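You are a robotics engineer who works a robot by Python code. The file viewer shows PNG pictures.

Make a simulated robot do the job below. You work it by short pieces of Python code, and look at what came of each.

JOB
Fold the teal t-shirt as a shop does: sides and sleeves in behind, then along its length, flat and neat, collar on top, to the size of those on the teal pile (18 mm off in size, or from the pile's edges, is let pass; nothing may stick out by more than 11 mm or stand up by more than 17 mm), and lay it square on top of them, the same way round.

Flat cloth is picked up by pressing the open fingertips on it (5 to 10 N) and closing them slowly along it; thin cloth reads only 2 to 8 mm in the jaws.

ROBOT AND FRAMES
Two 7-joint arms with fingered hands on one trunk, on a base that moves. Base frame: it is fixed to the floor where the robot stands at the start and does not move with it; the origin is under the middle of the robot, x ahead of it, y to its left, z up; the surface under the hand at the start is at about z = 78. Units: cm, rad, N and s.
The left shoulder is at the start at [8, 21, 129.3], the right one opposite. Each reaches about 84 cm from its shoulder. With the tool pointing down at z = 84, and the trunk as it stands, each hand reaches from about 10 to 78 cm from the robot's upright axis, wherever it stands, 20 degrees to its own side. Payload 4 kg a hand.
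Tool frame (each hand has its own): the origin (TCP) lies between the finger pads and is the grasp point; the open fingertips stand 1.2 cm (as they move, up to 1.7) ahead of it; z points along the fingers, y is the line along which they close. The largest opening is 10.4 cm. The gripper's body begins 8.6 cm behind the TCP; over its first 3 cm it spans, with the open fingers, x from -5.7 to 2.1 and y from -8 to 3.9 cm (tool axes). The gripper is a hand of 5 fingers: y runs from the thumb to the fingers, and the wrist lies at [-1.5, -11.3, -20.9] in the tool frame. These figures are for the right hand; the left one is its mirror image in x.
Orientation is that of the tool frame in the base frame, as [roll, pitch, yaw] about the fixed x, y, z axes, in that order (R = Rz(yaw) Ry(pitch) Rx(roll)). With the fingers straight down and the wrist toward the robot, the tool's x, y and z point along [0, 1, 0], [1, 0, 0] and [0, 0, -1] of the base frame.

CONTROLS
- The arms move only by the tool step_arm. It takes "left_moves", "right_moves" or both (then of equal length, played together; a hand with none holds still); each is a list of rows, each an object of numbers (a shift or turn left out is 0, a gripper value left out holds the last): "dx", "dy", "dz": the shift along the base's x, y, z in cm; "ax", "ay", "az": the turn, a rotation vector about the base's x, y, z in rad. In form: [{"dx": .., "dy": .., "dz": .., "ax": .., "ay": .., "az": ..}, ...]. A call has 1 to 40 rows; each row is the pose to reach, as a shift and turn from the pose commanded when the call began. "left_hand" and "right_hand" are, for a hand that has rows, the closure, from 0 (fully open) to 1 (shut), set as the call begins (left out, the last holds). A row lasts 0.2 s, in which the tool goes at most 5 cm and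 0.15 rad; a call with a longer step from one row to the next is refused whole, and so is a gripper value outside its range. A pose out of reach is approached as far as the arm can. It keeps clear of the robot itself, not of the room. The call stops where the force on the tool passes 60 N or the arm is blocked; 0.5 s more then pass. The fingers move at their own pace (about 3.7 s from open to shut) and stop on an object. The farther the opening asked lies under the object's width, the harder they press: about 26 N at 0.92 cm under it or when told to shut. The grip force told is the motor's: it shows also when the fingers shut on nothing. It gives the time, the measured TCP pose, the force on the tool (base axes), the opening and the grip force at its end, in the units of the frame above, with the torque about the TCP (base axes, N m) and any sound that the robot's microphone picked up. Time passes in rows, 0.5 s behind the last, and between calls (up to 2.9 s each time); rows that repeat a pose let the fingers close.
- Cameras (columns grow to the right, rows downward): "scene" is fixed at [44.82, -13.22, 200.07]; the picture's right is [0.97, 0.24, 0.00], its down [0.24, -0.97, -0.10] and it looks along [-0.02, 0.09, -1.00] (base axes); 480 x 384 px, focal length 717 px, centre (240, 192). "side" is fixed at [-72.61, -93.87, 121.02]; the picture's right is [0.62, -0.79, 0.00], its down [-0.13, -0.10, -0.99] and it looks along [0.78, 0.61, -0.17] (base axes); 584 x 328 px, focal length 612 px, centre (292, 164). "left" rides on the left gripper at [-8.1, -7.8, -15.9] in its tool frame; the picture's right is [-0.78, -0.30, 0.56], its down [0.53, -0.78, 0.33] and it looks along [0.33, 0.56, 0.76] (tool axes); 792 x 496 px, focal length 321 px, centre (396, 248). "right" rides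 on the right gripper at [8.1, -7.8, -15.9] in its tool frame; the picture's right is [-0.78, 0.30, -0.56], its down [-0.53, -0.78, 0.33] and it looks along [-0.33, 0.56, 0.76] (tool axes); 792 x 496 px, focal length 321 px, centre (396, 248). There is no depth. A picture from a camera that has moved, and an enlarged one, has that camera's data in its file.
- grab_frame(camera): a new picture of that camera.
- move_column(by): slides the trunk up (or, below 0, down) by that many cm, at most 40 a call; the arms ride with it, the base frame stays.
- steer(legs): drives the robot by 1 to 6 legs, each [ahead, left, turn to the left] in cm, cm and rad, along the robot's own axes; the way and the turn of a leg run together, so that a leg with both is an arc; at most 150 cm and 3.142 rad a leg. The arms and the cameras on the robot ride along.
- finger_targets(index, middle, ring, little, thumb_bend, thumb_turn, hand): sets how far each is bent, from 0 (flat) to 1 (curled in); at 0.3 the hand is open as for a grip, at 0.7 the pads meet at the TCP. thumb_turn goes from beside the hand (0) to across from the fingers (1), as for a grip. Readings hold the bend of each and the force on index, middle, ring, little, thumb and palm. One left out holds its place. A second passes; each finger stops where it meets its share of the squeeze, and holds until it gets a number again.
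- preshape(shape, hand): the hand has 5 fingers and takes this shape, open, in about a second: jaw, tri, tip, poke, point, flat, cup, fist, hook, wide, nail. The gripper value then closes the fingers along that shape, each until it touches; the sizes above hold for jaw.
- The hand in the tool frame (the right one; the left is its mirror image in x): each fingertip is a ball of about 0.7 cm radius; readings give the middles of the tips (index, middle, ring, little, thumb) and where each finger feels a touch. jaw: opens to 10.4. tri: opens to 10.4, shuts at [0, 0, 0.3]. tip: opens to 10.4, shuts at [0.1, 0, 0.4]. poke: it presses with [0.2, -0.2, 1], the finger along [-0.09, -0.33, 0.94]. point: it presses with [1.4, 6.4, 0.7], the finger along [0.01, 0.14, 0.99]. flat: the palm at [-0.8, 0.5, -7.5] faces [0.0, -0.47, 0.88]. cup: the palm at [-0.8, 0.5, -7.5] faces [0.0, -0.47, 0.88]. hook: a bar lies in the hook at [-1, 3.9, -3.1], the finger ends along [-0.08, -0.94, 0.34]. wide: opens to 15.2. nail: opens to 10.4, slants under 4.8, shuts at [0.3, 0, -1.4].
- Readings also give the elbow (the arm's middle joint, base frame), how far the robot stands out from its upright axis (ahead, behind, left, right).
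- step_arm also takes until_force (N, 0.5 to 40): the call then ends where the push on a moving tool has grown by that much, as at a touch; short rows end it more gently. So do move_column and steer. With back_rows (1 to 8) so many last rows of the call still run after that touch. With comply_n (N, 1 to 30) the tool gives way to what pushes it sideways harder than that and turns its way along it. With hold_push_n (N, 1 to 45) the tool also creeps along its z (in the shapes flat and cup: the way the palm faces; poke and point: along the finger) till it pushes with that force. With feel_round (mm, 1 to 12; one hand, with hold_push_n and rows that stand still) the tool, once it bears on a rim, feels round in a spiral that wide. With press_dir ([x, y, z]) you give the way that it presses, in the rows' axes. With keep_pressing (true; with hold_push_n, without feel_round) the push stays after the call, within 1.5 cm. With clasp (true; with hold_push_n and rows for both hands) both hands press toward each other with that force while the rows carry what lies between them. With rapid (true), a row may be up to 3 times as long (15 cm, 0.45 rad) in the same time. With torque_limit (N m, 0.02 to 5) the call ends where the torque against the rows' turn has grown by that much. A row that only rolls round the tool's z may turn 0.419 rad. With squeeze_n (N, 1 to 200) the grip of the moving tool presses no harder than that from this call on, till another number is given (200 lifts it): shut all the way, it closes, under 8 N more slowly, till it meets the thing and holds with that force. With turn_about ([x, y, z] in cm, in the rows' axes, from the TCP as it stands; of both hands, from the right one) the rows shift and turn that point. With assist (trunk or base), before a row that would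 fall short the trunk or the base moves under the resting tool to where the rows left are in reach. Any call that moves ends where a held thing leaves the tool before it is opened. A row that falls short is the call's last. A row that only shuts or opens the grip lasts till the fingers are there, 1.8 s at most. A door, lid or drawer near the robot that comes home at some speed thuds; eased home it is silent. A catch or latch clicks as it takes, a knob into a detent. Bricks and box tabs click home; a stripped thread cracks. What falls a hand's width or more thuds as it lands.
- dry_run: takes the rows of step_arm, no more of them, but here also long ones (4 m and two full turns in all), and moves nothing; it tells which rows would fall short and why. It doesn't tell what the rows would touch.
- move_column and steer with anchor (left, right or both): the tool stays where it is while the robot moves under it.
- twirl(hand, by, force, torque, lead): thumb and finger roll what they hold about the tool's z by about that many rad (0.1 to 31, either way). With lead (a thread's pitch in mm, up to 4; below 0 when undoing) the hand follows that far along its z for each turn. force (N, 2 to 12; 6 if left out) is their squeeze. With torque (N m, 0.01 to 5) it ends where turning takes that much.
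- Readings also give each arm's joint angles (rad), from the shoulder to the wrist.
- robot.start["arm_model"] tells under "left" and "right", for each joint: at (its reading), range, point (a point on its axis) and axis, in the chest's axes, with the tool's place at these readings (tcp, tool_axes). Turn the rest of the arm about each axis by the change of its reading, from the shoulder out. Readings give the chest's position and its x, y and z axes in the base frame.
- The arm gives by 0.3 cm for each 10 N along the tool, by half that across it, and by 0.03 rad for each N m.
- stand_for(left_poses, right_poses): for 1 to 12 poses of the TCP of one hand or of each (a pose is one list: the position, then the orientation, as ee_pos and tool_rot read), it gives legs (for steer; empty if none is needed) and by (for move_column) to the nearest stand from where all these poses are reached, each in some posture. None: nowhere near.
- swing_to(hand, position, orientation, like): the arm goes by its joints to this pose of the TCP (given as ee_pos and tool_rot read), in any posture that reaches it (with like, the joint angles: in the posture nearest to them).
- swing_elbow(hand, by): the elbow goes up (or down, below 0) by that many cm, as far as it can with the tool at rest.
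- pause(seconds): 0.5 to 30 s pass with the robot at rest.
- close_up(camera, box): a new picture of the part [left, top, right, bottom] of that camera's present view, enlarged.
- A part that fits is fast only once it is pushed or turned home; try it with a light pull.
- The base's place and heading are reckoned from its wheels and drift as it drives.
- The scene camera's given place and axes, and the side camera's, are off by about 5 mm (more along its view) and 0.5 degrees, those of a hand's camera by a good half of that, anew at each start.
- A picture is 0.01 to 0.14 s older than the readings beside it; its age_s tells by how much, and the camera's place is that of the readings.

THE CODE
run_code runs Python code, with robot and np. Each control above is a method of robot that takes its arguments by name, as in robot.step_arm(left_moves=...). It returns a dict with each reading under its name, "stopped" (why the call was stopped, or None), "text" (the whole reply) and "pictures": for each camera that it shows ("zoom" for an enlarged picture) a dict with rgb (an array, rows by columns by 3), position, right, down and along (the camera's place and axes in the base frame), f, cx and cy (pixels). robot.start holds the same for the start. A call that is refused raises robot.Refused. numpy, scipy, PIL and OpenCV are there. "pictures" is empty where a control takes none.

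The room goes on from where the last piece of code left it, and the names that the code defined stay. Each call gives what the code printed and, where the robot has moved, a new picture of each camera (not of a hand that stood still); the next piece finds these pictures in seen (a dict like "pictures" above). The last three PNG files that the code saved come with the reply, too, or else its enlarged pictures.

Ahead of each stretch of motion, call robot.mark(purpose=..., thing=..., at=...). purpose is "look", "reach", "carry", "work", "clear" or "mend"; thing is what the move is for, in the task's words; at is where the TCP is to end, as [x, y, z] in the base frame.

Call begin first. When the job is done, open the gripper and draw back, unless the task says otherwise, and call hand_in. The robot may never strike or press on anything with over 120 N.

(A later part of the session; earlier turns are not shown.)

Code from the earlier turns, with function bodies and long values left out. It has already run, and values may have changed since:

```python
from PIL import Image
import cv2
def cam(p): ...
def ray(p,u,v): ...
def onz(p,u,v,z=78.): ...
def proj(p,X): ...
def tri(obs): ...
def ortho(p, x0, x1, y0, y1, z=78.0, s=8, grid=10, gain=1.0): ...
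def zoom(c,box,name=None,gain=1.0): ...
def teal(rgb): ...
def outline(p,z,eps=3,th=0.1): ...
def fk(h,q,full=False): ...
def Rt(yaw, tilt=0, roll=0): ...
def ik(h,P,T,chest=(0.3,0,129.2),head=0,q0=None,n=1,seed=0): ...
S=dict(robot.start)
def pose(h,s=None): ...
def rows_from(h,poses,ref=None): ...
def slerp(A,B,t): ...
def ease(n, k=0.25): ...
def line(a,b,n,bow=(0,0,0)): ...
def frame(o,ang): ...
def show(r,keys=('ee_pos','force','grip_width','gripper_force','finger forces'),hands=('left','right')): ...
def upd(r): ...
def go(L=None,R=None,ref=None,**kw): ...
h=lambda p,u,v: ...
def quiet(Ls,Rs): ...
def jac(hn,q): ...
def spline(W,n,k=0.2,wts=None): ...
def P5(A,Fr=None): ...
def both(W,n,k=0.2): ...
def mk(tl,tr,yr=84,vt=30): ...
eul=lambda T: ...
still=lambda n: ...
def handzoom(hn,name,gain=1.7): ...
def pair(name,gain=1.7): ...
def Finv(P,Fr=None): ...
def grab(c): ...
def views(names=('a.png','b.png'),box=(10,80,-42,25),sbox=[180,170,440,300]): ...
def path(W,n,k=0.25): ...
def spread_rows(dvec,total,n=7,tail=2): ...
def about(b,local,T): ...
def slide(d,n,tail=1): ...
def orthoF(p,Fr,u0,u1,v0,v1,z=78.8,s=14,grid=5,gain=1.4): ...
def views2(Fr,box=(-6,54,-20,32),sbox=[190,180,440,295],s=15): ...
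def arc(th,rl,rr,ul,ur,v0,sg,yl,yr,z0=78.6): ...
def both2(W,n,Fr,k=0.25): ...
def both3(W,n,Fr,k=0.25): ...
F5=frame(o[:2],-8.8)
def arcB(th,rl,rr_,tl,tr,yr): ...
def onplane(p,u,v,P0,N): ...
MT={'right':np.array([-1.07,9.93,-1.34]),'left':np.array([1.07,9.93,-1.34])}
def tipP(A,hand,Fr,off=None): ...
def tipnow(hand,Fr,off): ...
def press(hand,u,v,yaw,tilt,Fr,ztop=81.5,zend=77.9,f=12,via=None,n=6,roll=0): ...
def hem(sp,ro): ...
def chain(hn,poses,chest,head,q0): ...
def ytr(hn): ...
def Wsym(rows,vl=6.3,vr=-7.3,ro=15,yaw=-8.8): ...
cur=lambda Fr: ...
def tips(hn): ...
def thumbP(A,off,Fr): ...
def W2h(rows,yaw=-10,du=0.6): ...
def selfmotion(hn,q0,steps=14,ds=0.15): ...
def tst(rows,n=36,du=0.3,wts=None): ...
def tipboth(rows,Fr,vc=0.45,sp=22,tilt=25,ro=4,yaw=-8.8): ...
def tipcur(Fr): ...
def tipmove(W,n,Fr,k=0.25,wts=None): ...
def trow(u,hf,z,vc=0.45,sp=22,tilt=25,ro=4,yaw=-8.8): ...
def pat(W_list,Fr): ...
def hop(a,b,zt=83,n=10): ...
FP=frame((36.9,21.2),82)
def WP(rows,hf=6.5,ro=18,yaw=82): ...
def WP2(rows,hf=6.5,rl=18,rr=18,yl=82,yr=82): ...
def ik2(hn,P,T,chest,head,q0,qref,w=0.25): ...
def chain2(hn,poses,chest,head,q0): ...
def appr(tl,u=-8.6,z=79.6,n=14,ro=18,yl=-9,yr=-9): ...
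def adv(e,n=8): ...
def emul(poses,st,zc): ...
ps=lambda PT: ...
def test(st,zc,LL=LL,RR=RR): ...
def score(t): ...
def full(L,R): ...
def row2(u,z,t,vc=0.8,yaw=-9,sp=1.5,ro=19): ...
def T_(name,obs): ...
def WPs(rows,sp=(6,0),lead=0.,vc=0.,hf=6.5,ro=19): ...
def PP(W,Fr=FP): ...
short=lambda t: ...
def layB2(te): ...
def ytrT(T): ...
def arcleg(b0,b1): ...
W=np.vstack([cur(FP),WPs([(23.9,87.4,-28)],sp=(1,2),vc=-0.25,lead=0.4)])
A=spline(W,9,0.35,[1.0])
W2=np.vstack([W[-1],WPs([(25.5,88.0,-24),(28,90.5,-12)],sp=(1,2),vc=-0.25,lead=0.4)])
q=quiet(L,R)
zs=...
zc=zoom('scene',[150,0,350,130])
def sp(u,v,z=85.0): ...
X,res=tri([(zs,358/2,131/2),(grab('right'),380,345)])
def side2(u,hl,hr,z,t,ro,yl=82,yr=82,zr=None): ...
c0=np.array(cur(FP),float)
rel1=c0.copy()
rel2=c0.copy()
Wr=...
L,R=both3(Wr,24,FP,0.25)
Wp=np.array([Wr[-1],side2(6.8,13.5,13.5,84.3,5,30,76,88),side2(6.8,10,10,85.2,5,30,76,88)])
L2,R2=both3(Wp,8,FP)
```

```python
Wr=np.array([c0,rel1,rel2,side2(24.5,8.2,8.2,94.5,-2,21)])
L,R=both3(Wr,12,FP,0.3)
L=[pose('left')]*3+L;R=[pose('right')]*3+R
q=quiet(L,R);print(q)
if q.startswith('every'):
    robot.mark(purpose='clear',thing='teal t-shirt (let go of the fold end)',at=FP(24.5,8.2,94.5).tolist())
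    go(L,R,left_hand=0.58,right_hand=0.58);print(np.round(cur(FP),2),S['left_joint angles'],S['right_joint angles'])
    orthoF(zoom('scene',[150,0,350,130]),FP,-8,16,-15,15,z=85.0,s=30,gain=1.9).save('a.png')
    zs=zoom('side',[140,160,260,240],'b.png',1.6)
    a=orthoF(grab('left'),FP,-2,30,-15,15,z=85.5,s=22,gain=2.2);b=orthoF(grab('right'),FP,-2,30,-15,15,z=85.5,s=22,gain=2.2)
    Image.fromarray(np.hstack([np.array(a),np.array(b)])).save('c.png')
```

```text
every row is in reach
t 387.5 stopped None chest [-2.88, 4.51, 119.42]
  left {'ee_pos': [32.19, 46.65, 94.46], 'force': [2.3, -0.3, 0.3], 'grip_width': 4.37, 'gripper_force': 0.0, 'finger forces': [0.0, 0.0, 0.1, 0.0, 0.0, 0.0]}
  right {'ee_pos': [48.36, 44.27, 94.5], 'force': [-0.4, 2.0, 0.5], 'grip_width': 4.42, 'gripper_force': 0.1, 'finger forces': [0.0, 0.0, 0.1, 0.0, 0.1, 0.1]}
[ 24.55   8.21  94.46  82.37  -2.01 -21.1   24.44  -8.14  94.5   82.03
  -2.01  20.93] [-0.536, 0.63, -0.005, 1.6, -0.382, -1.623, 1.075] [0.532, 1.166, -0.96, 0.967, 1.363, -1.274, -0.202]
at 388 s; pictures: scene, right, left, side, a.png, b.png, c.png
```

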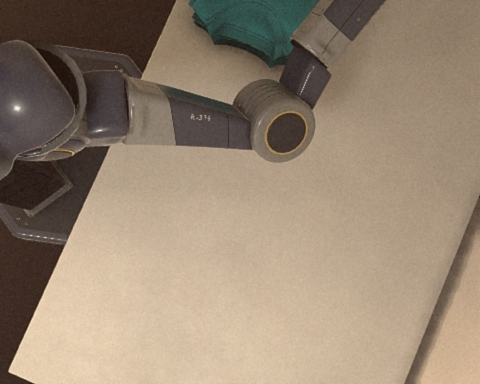

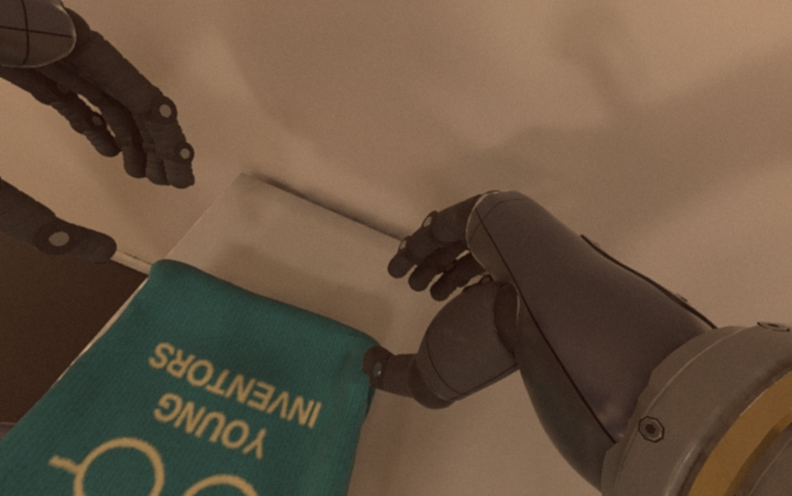

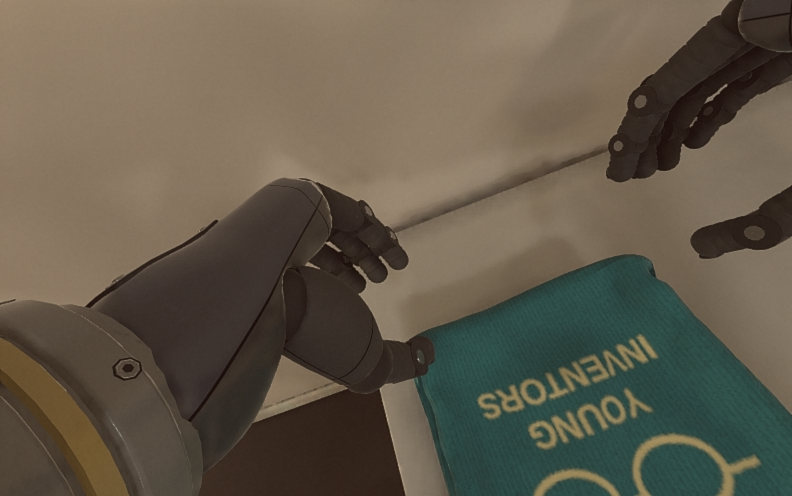

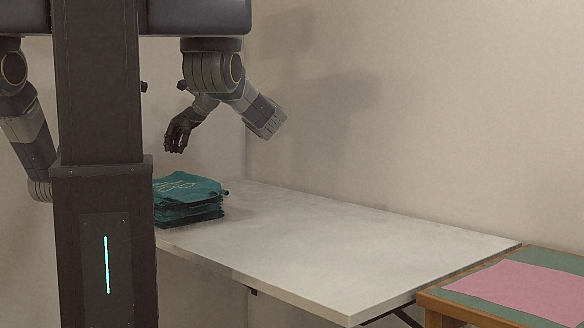

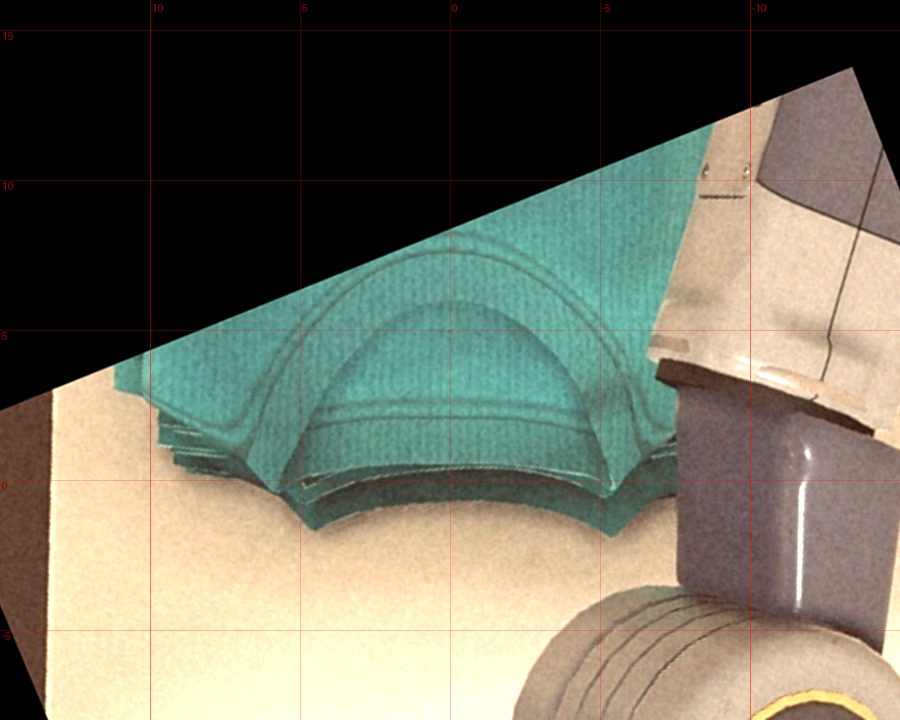

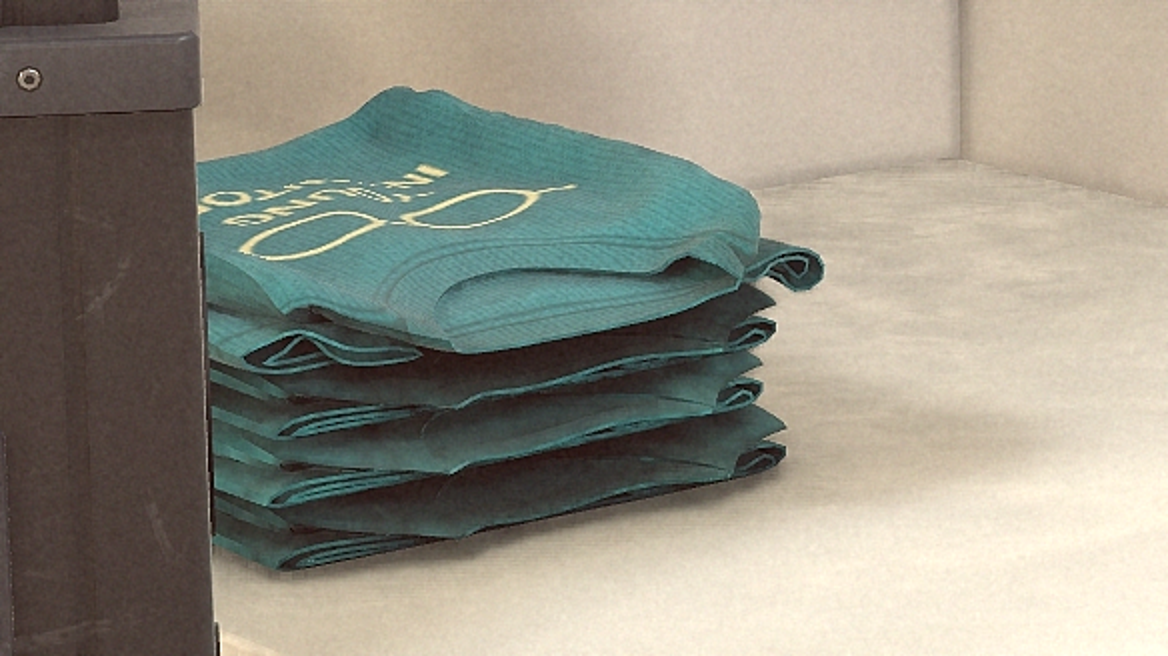

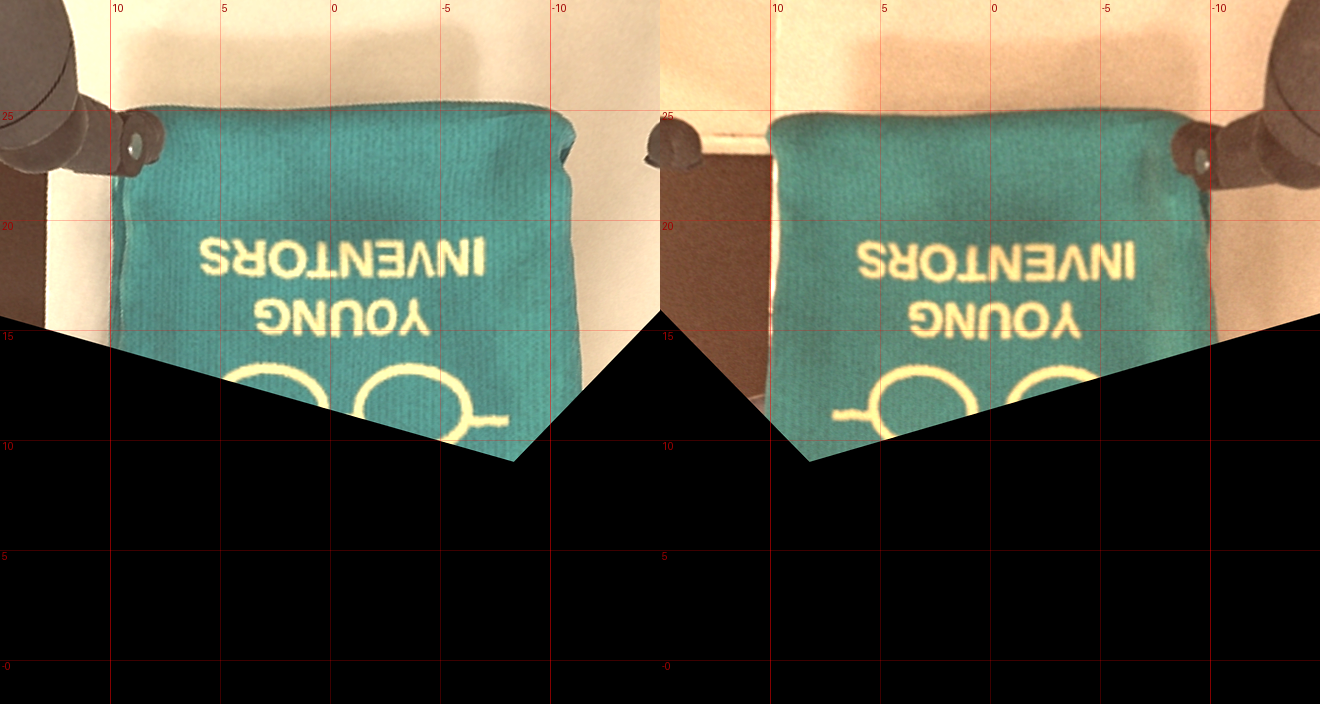

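```python
def pushpose(hn,uth,v,z,yaw,t=-3,ro=30):
    # pose that puts the thumb tip centre at (uth,v,z)
    sg=1 if hn=='left' else -1
    T=Rt(yaw,t,-sg*ro);P=FP(uth,sg*v,z)-T@np.array(S[hn+'_fingertips'][4])
    return [*Finv(P,FP),yaw,t,-sg*ro]
def pp(vl,zl,vr,zr,ul=4.1,ur=3.8): return pushpose('left',ul,vl,zl,86)+pushpose('right',ur,vr,zr,77)
c0=np.array(cur(FP),float)
W=np.array([c0,side2(17,11.5,11.5,94,3,26,83,80),side2(9.5,13.6,13.6,90.5,2,30,85,78),pp(13.8,84.5,13.9,84.1)])
L,R=both3(W,18,FP,0.3)
Wp=np.array([W[-1],pp(11.9,84.5,12.0,84.1),pp(10.8,84.8,10.9,84.55),pp(10.3,85.0,10.3,84.95),pp(9.9,85.05,9.9,85.05)])
L2,R2=both3(Wp,12,FP,0.3)
q=quiet(L+L2,R+R2);print(q)
for hn,(P,T) in (('left',L2[-1]),('right',R2[-1])):
    print(hn,[Finv(P+T@np.array(t),FP).tolist() for t in S[hn+'_fingertips']])
if q.startswith('every'):
    robot.mark(purpose='reach',thing='teal t-shirt (hem corners that stick out at the sides)',at=L[-1][0].tolist())
    go(L,R);print(np.round(cur(FP),2),S['left_joint angles'],S['right_joint angles'])
    for hn in ('left','right'): print(hn,[Finv(t,FP).tolist() for t in tips(hn)])
    orthoF(zoom('scene',[150,0,350,130]),FP,-8,16,-17,17,z=85.0,s=28,gain=1.9).save('a.png')
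    zs=zoom('side',[140,160,260,240],'b.png',1.6)
    a=orthoF(grab('left'),FP,-4,28,-16,16,z=85.5,s=22,gain=2.0);b=orthoF(grab('right'),FP,-4,28,-16,16,z=85.5,s=22,gain=2.0)
    Image.fromarray(np.hstack([np.array(a),np.array(b)])).save('c.png')
```

```text
every row is in reach
left [[10.08, 9.67, 84.94], [9.91, 11.18, 84.05], [9.74, 12.78, 83.68], [9.9, 14.69, 83.81], [4.1, 9.9, 85.05]]
right [[9.78, -9.83, 84.93], [9.62, -11.27, 84.02], [9.4, -12.84, 83.68], [9.57, -14.83, 83.83], [3.8, -9.9, 85.05]]
t 391.5 stopped None chest [-2.92, 4.4, 119.43]
  left {'ee_pos': [23.98, 30.17, 84.51], 'force': [1.6, -0.8, 1.9], 'grip_width': 4.37, 'gripper_force': 0.1, 'finger forces': [0.0, 0.0, 0.0, 0.0, 0.0, 0.0]}
  right {'ee_pos': [51.99, 25.92, 84.2], 'force': [0.5, 1.4, 0.5], 'grip_width': 4.42, 'gripper_force': 0.0, 'finger forces': [0.0, 0.1, 0.1, 0.0, 0.0, 0.1]}
[  7.08  14.04  84.51  86.11  -2.71 -30.12   6.77 -14.29  84.2   77.11
  -2.9   30.41] [-0.815, 0.031, -0.209, 1.922, -0.632, -1.499, 1.723] [1.031, 0.827, -0.974, 1.119, 1.393, -1.412, -0.48]
left [[10.1, 13.51, 84.36], [9.93, 15.01, 83.48], [9.75, 16.61, 83.1], [9.91, 18.52, 83.23], [4.11, 13.73, 84.44]]
right [[9.77, -13.84, 84.0], [9.61, -15.27, 83.08], [9.39, -16.85, 82.72], [9.56, -18.84, 82.86], [3.79, -13.92, 84.1]]
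at 392 s; pictures: scene, right, left, side, a.png, b.png, c.png
```

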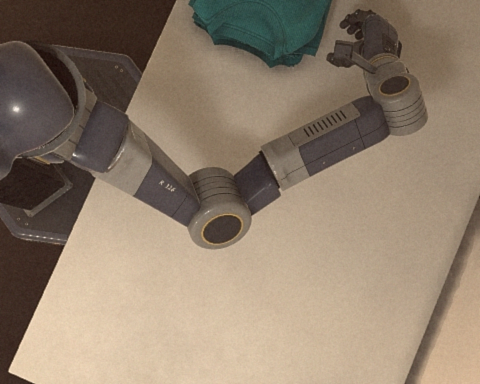

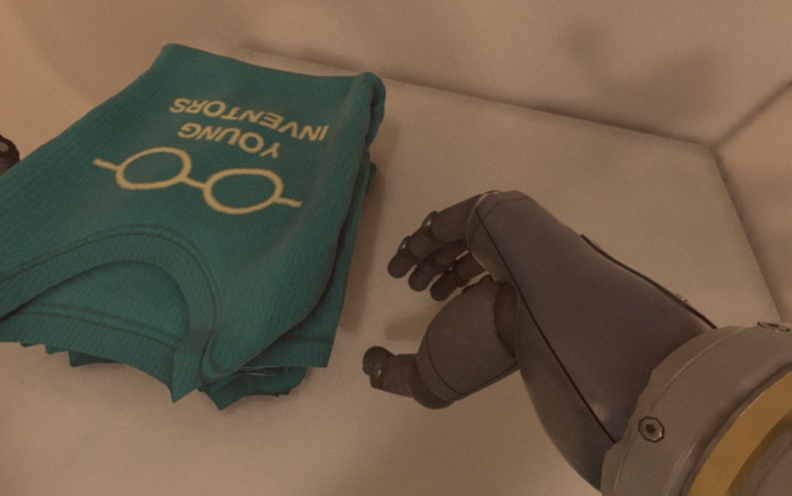

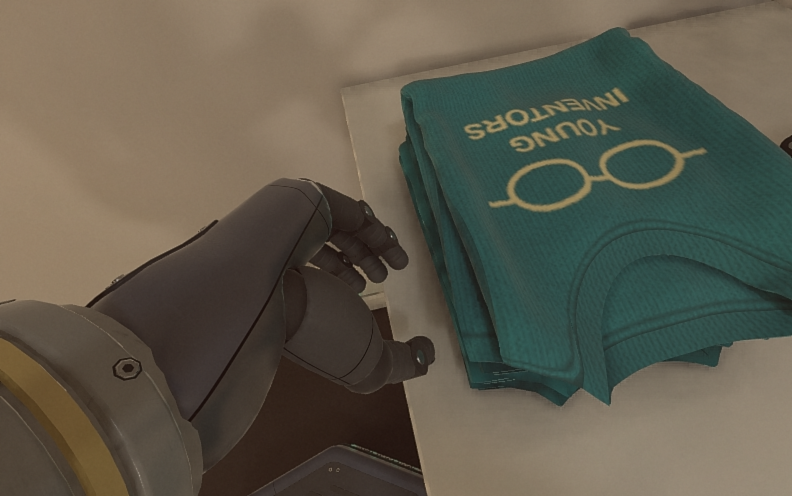

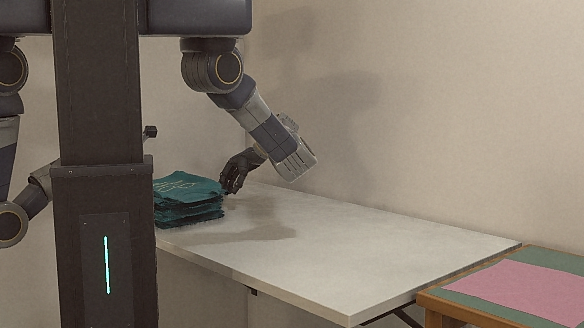

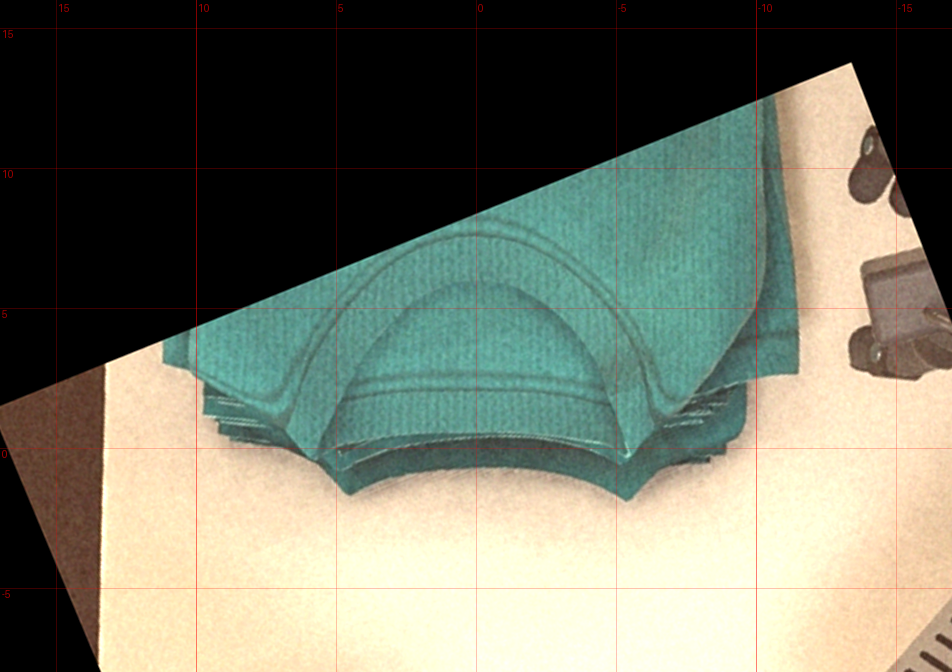

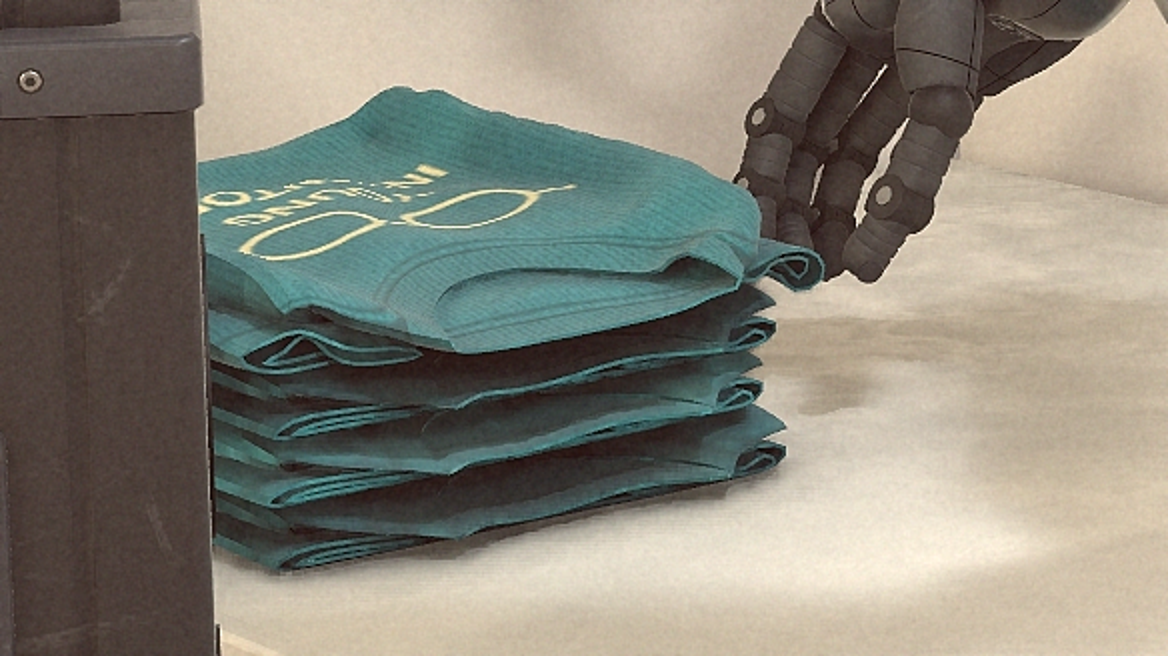

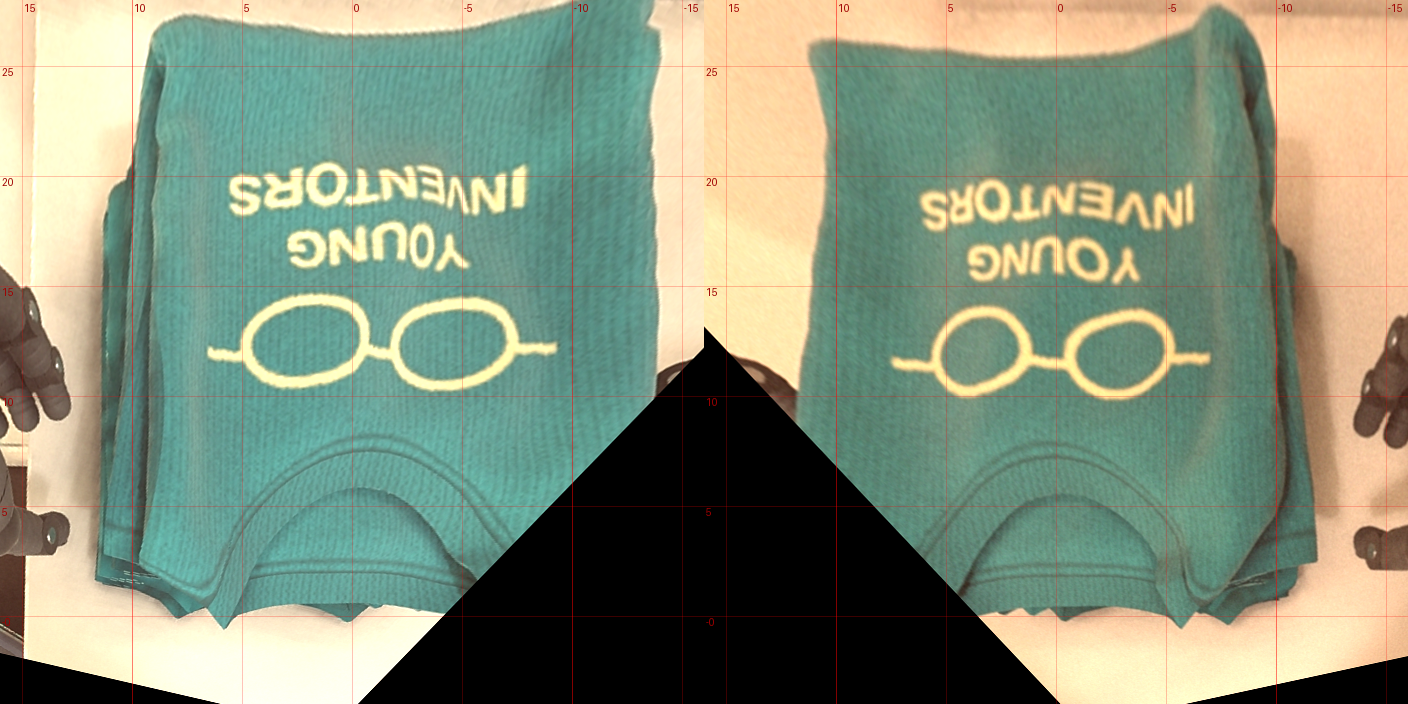

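```python
Wp=np.array([cur(FP),pp(11.9,84.5,12.0,84.1),pp(10.8,84.8,10.9,84.55),pp(10.3,85.0,10.3,84.95),pp(9.9,85.05,9.9,85.05)],float)
L2,R2=both3(Wp,14,FP,0.3)
q=quiet(L2,R2);print(q)
def look3():
    orthoF(zoom('scene',[150,0,350,130]),FP,-4,14,-15,15,z=85.0,s=32,gain=1.9).save('a.png')
    global zs;zs=zoom('side',[150,165,240,220],'b.png',1.7)
    a=zoom('left',[380,150,700,440]);b=zoom('right',[92,150,412,440])
    Image.fromarray(np.clip(np.hstack([a['rgb'],b['rgb']])*2.0,0,255).astype(np.uint8)).save('c.png')
if q.startswith('every'):
    robot.mark(purpose='work',thing='teal t-shirt (tuck the hem corners in)',at=L2[-1][0].tolist())
    go(L2,R2,until_force=7);print(np.round(cur(FP),2),S['left_joint angles'],S['right_joint angles'])
    for hn in ('left','right'): print(hn,[Finv(t,FP).tolist() for t in tips(hn)])
    look3()
```

```text
every row is in reach
t 394.8 stopped None chest [-2.95, 4.39, 119.36]
  left {'ee_pos': [27.66, 29.6, 85.22], 'force': [-0.4, -1.6, 2.7], 'grip_width': 4.37, 'gripper_force': 0.1, 'finger forces': [2.3, 0.1, 0.0, 0.0, 0.0, 0.1]}
  right {'ee_pos': [48.03, 26.44, 85.11], 'force': [2.5, 1.3, -0.1], 'grip_width': 4.42, 'gripper_force': 0.0, 'finger forces': [0.1, 0.0, 0.1, 0.1, 0.0, 0.1]}
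[  7.03  10.32  85.22  86.07  -3.32 -29.68   6.74 -10.29  85.11  77.02
  -3.11  29.78] [-0.824, 0.176, -0.215, 1.81, -0.597, -1.546, 1.723] [1.096, 0.759, -1.037, 1.319, 1.333, -1.41, -0.353]
left [[10.04, 9.79, 85.03], [9.86, 11.29, 84.16], [9.69, 12.9, 83.8], [9.85, 14.81, 83.94], [4.06, 10.01, 85.18]]
right [[9.73, -9.85, 84.89], [9.57, -11.29, 83.99], [9.35, -12.87, 83.65], [9.52, -14.86, 83.81], [3.74, -9.9, 85.11]]
at 395 s; pictures: scene, right, left, side, a.png, b.png, c.png
```

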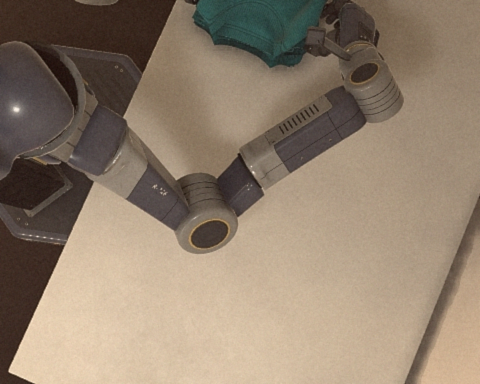

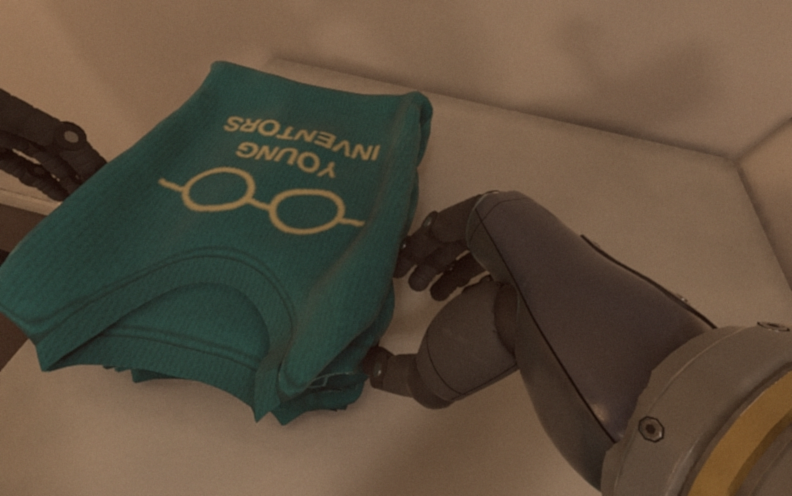

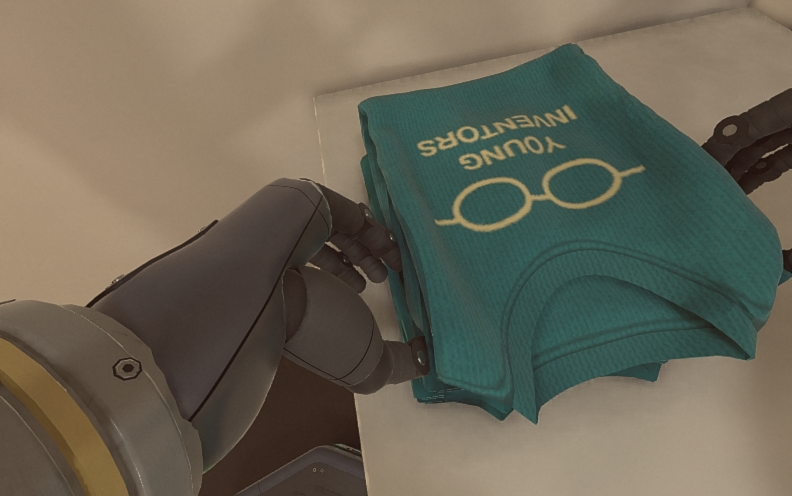

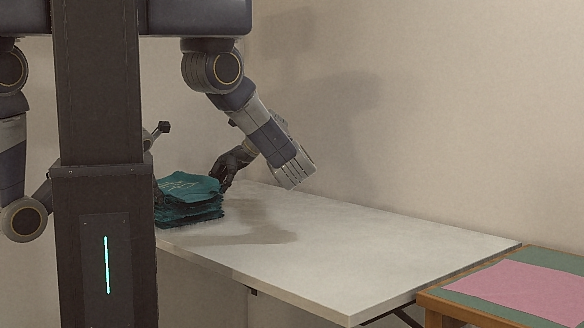

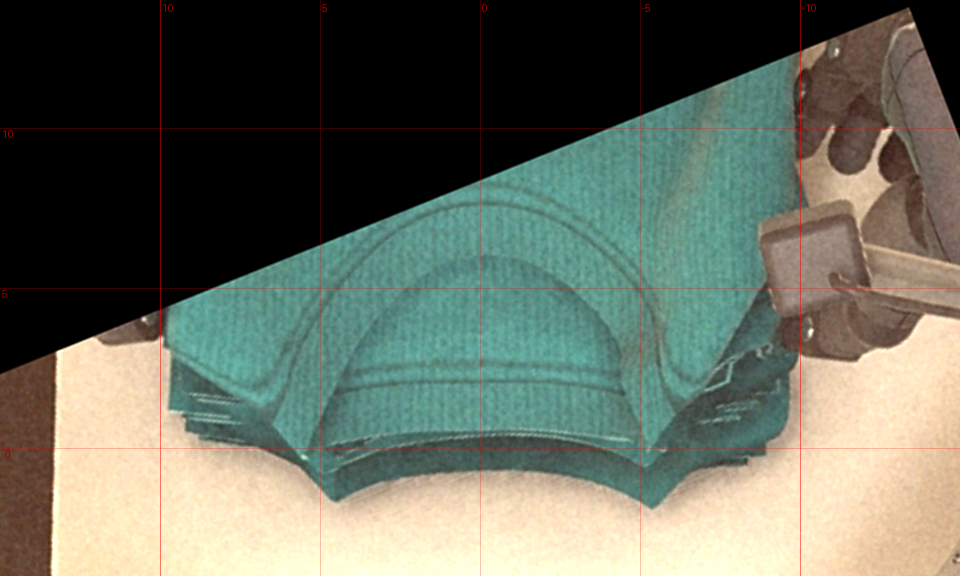

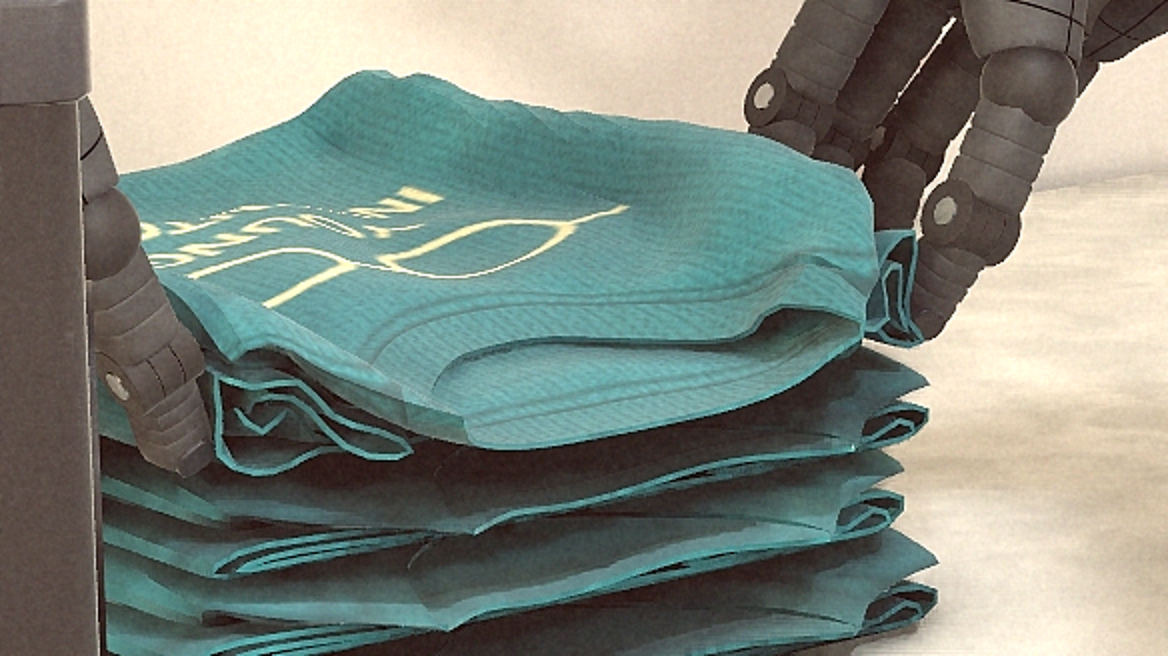

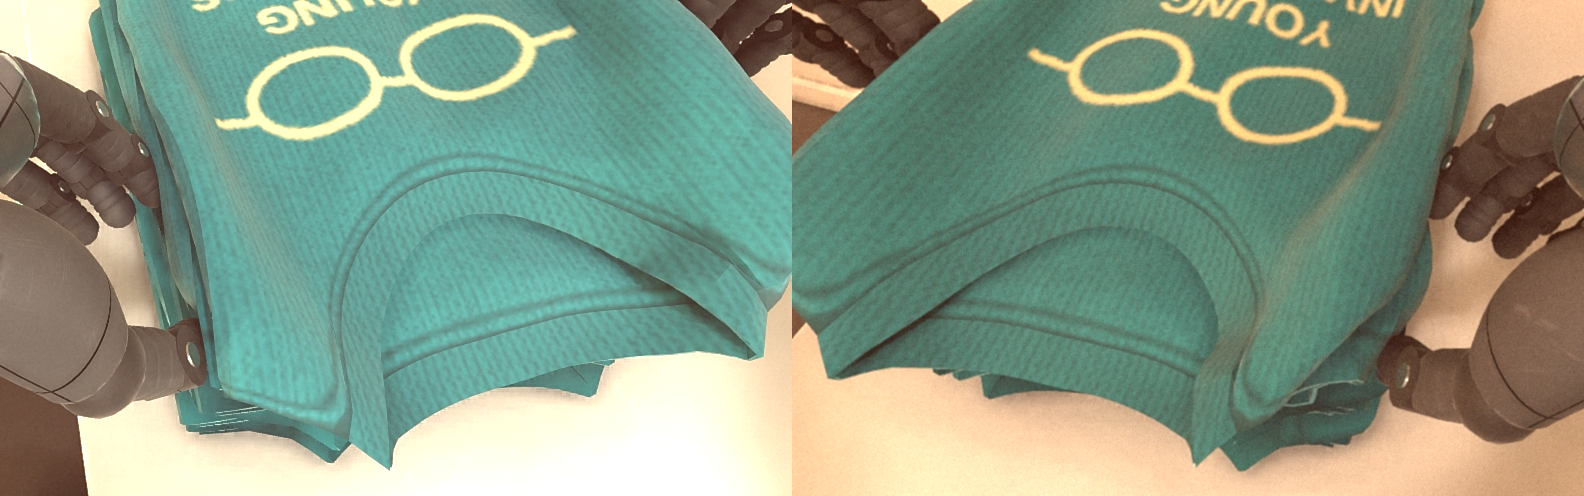

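```python
print(MT)
pL=zoom('left',[330,20,792,440]);pR=zoom('right',[0,30,462,450])
print(pL['f'],pL['rgb'].shape)
def ortg(p,z,u0=-3,u1=28,v0=-13,v1=13,s=14):
    H=int((u1-u0)*s);Wd=int((v1-v0)*s);us=u1-(np.arange(H)+.5)/s;vs=v1-(np.arange(Wd)+.5)/s
    o=FP(0,0,0);U=FP(1,0,0)-o;V=FP(0,1,0)-o
    X=o+us[:,None,None]*U+vs[None,:,None]*V+np.asarray(z)[...,None]*np.array([0,0,1.])
    uv=proj(p,X).astype(np.float32)-0.5
    return cv2.remap(p['rgb'],uv[...,0],uv[...,1],cv2.INTER_LINEAR)
Image.fromarray(np.clip(np.hstack([ortg(pL,86.,s=26),ortg(pR,86.,s=26)])*2.0,0,255).astype(np.uint8)).save('a.png')
zs=zoom('side',[150,165,240,220]);print(zs['f']/612)
# side camera correction from the right thumb and index tips
print([ (proj(zs,t)*2).round() for t in tips('right')[[0,4]]],(proj(zs,tips('left')[4])*2).round())
```

```text
{'right': array([-1.22, 10.6 , -1.9 ]), 'left': array([ 1.22, 10.6 , -1.9 ])}
379.5 (496, 792, 3)
5.9642156862745095
[array([804., 276.]), array([960., 305.])] [216. 434.]
at 395 s; pictures: a.png
```

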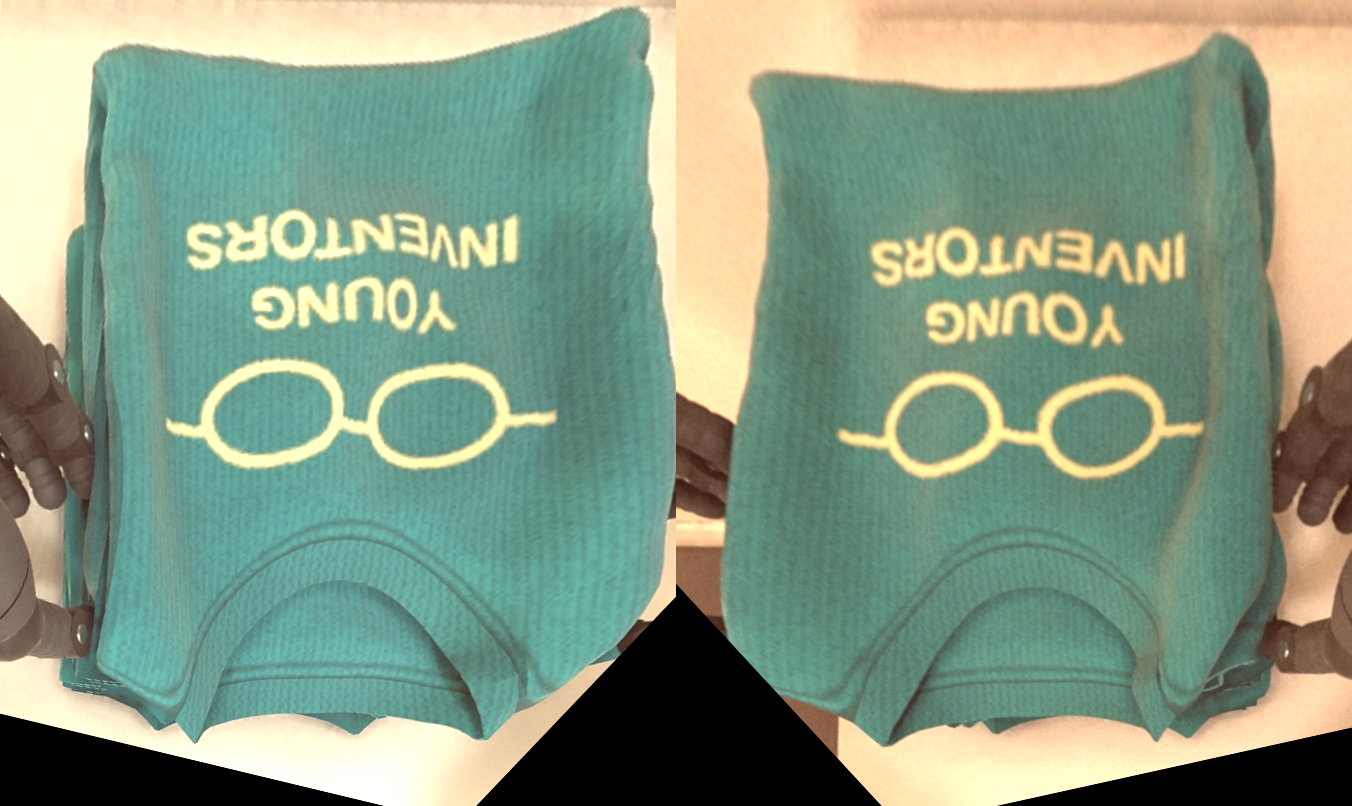

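```python
T0_=Rt(-31.198,24.905,-3.98);P0_=F5(-5.5,8.68,80.51)
FLAT={'left':np.array([T0_.T@(F5(*t)-P0_) for t in [[1.22,4.83,86.75],[3.07,6.39,86.65],[3.14,8.81,86.59],[1.66,11.88,86.58],[-4.18,4.02,87.41]]])}
FLAT['right']=FLAT['left']*[-1,1,1];print(FLAT['left'].round(2))
def flatpose(hn,u,v,zb,yaw,t=23,ro=None):
    ro=(-4 if hn=='left' else 4) if ro is None else ro
    T=Rt(yaw,t,ro);P=FP(u,v,zb+0.7)-T@FLAT[hn][1]
    return [*Finv(P,FP),yaw,t,ro]
def ftips(hn,a): 
    P,T=FP(*a[:3]),Rt(*a[3:]);return [Finv(P+T@t,FP).round(1).tolist() for t in FLAT[hn]]
cl=np.array(cur(FP),float)[:6]
for yaw in (-8,5,20):
    a=flatpose('left',4.6,-8.3,84.6,yaw);print(yaw,np.round(a,1),ftips('left',a))
    Wl=np.array([cl,[7.3,13,87,80,0,-28],[6.5,9,91,35,15,-12],[a[0],a[1]+3,90,yaw,23,-4]])
    A=spline(Wl,18,0.25);Ls=P5(A,FP)
    seq=[flatpose('left',u,-8.3,z,yaw) for u,z in ((4.6,89),(4.6,84.6),(8,89),(12,84.6),(16,89),(20,84.6))]
    print(full(Ls+P5(seq,FP),[pose('right')]*24)[:420])
```

```text
[[-1.16  9.59 -2.35]
 [ 1.02 10.56 -1.94]
 [ 3.25  9.76 -2.4 ]
 [ 5.45  7.45 -3.62]
 [-4.14  5.62 -4.72]]
-8 [ 3.4  0.7 79.5 -8.  23.  -4. ] [[2.4, -7.2, 85.4], [4.6, -8.3, 85.3], [6.9, -7.4, 85.3], [9.1, -4.9, 85.4], [-0.4, -2.5, 86.3]]
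every row is in reach
5 [ 1.5  0.2 79.5  5.  23.  -4. ] [[2.3, -7.7, 85.4], [4.6, -8.3, 85.3], [6.6, -7.0, 85.3], [8.3, -4.0, 85.4], [-1.5, -3.8, 86.3]]
every row is in reach
20 [-0.6 -0.9 79.5 20.  23.  -4. ] [[2.2, -8.3, 85.4], [4.6, -8.3, 85.3], [6.2, -6.5, 85.3], [7.0, -3.2, 85.4], [-2.5, -5.5, 86.3]]
every row is in reach
at 395 s; pictures: scene, side
```

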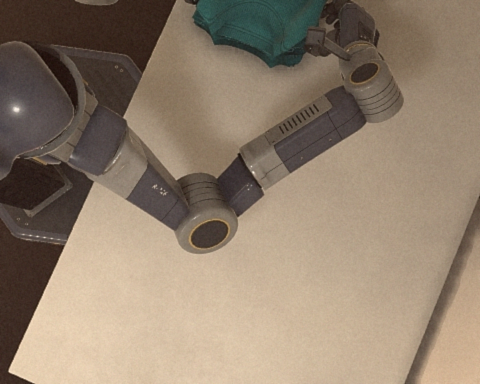

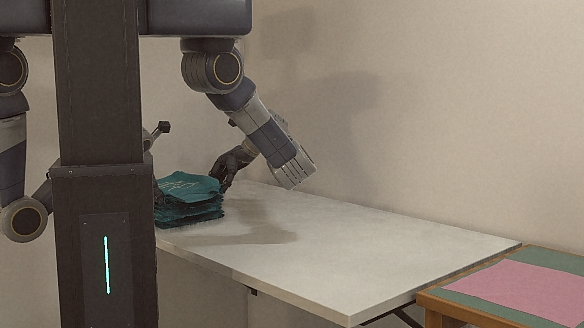

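```python
a=flatpose('left',5.3,-8.5,84.6,-6,17);print(np.round(a,1),ftips('left',a))
Wl=np.array([cl,[7.2,12.6,86.4,83,-1,-29],[6.3,11,90.3,50,10,-17],[a[0]+0.5,a[1]+4.5,90.5,-2,17,-4]])
Ls=P5(spline(Wl,18,0.25,[1,2.2,2.6]),FP)
cr=np.array(cur(FP),float)[6:]
def wall(hn,u,v,z,yaw,t=-5,ro=30,half=2.0):
    sg=1 if hn=='left' else -1
    T=Rt(yaw,t,-sg*ro);P=FP(u,sg*v,z)-T@np.array([0,-half,0.3]);return [*Finv(P,FP),yaw,t,-sg*ro]
er=np.array(wall('right',3.5,9.6,85.1,70));print(cr,er,Finv(FP(*er[:3])+Rt(*er[3:])@[0.6,1.95,0.4],FP),Finv(FP(*er[:3])+Rt(*er[3:])@[-1.1,1.95,0.45],FP))
Rs=P5(spline([cr,er],5,0.2,[1.]),FP);Rs+=Rs[-1:]*13
q=quiet(Ls,Rs);print(q)
if q.startswith('every'):
    robot.mark(purpose='reach',thing='teal t-shirt (press its raised right edge flat)',at=Ls[-1][0].tolist())
    go(Ls,Rs,right_hand=0.77)
    upd(robot.preshape(shape='flat',hand='left'))
    print(np.round(cur(FP),2),S['left_joint angles'],S['right_joint angles'],S['left_elbow'])
    for hn in ('left','right'): print(hn,[Finv(t,FP).tolist() for t in tips(hn)])
    look3()
```

```text
[ 3.8  1.  80.4 -6.  17.  -4. ] [[3.1, -7.5, 85.6], [5.3, -8.5, 85.3], [7.5, -7.6, 85.4], [9.7, -5.0, 85.7], [0.2, -3.0, 86.8]]
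[  6.74       -10.29        85.11        77.02162693  -3.11353505
  29.78490552] [  5.44 -10.17  85.18  70.    -5.    30.  ] [ 7.49 -9.87 84.96] [  7.11 -11.27  84.07]
every row is in reach
t 399.2 stopped None chest [-2.92, 4.4, 119.36]
  left {'ee_pos': [32.14, 26.35, 90.43], 'force': [0.2, -1.2, 0.3], 'grip_width': 4.44, 'gripper_force': 0.1, 'finger forces': [0.1, 0.0, 0.0, 0.0, 0.0, 0.1]}
  right {'ee_pos': [47.74, 25.18, 85.21], 'force': [0.1, 0.7, -0.7], 'grip_width': 0.81, 'gripper_force': 0.0, 'finger forces': [0.0, 0.1, 0.0, 0.0, 0.1, 0.0]}
[  4.3    5.43  90.46  -2.22  17.12  -4.08   5.44 -10.18  85.21  69.77
  -4.99  30.21] [-0.529, 0.257, -0.187, 1.862, 0.284, -1.19, -0.159] [1.178, 0.7, -1.051, 1.426, 1.25, -1.407, -0.218] [-9.3, 26.1, 89.9]
left [[4.2, -2.98, 95.42], [6.48, -3.8, 94.98], [8.46, -2.52, 94.81], [10.4, 0.06, 95.13], [0.48, 1.26, 96.71]]
right [[6.63, -9.76, 85.04], [5.95, -11.1, 84.2], [5.34, -12.59, 83.7], [5.02, -14.4, 84.11], [4.4, -9.75, 85.04]]
at 400 s; pictures: scene, right, left, side, a.png, b.png, c.png
```

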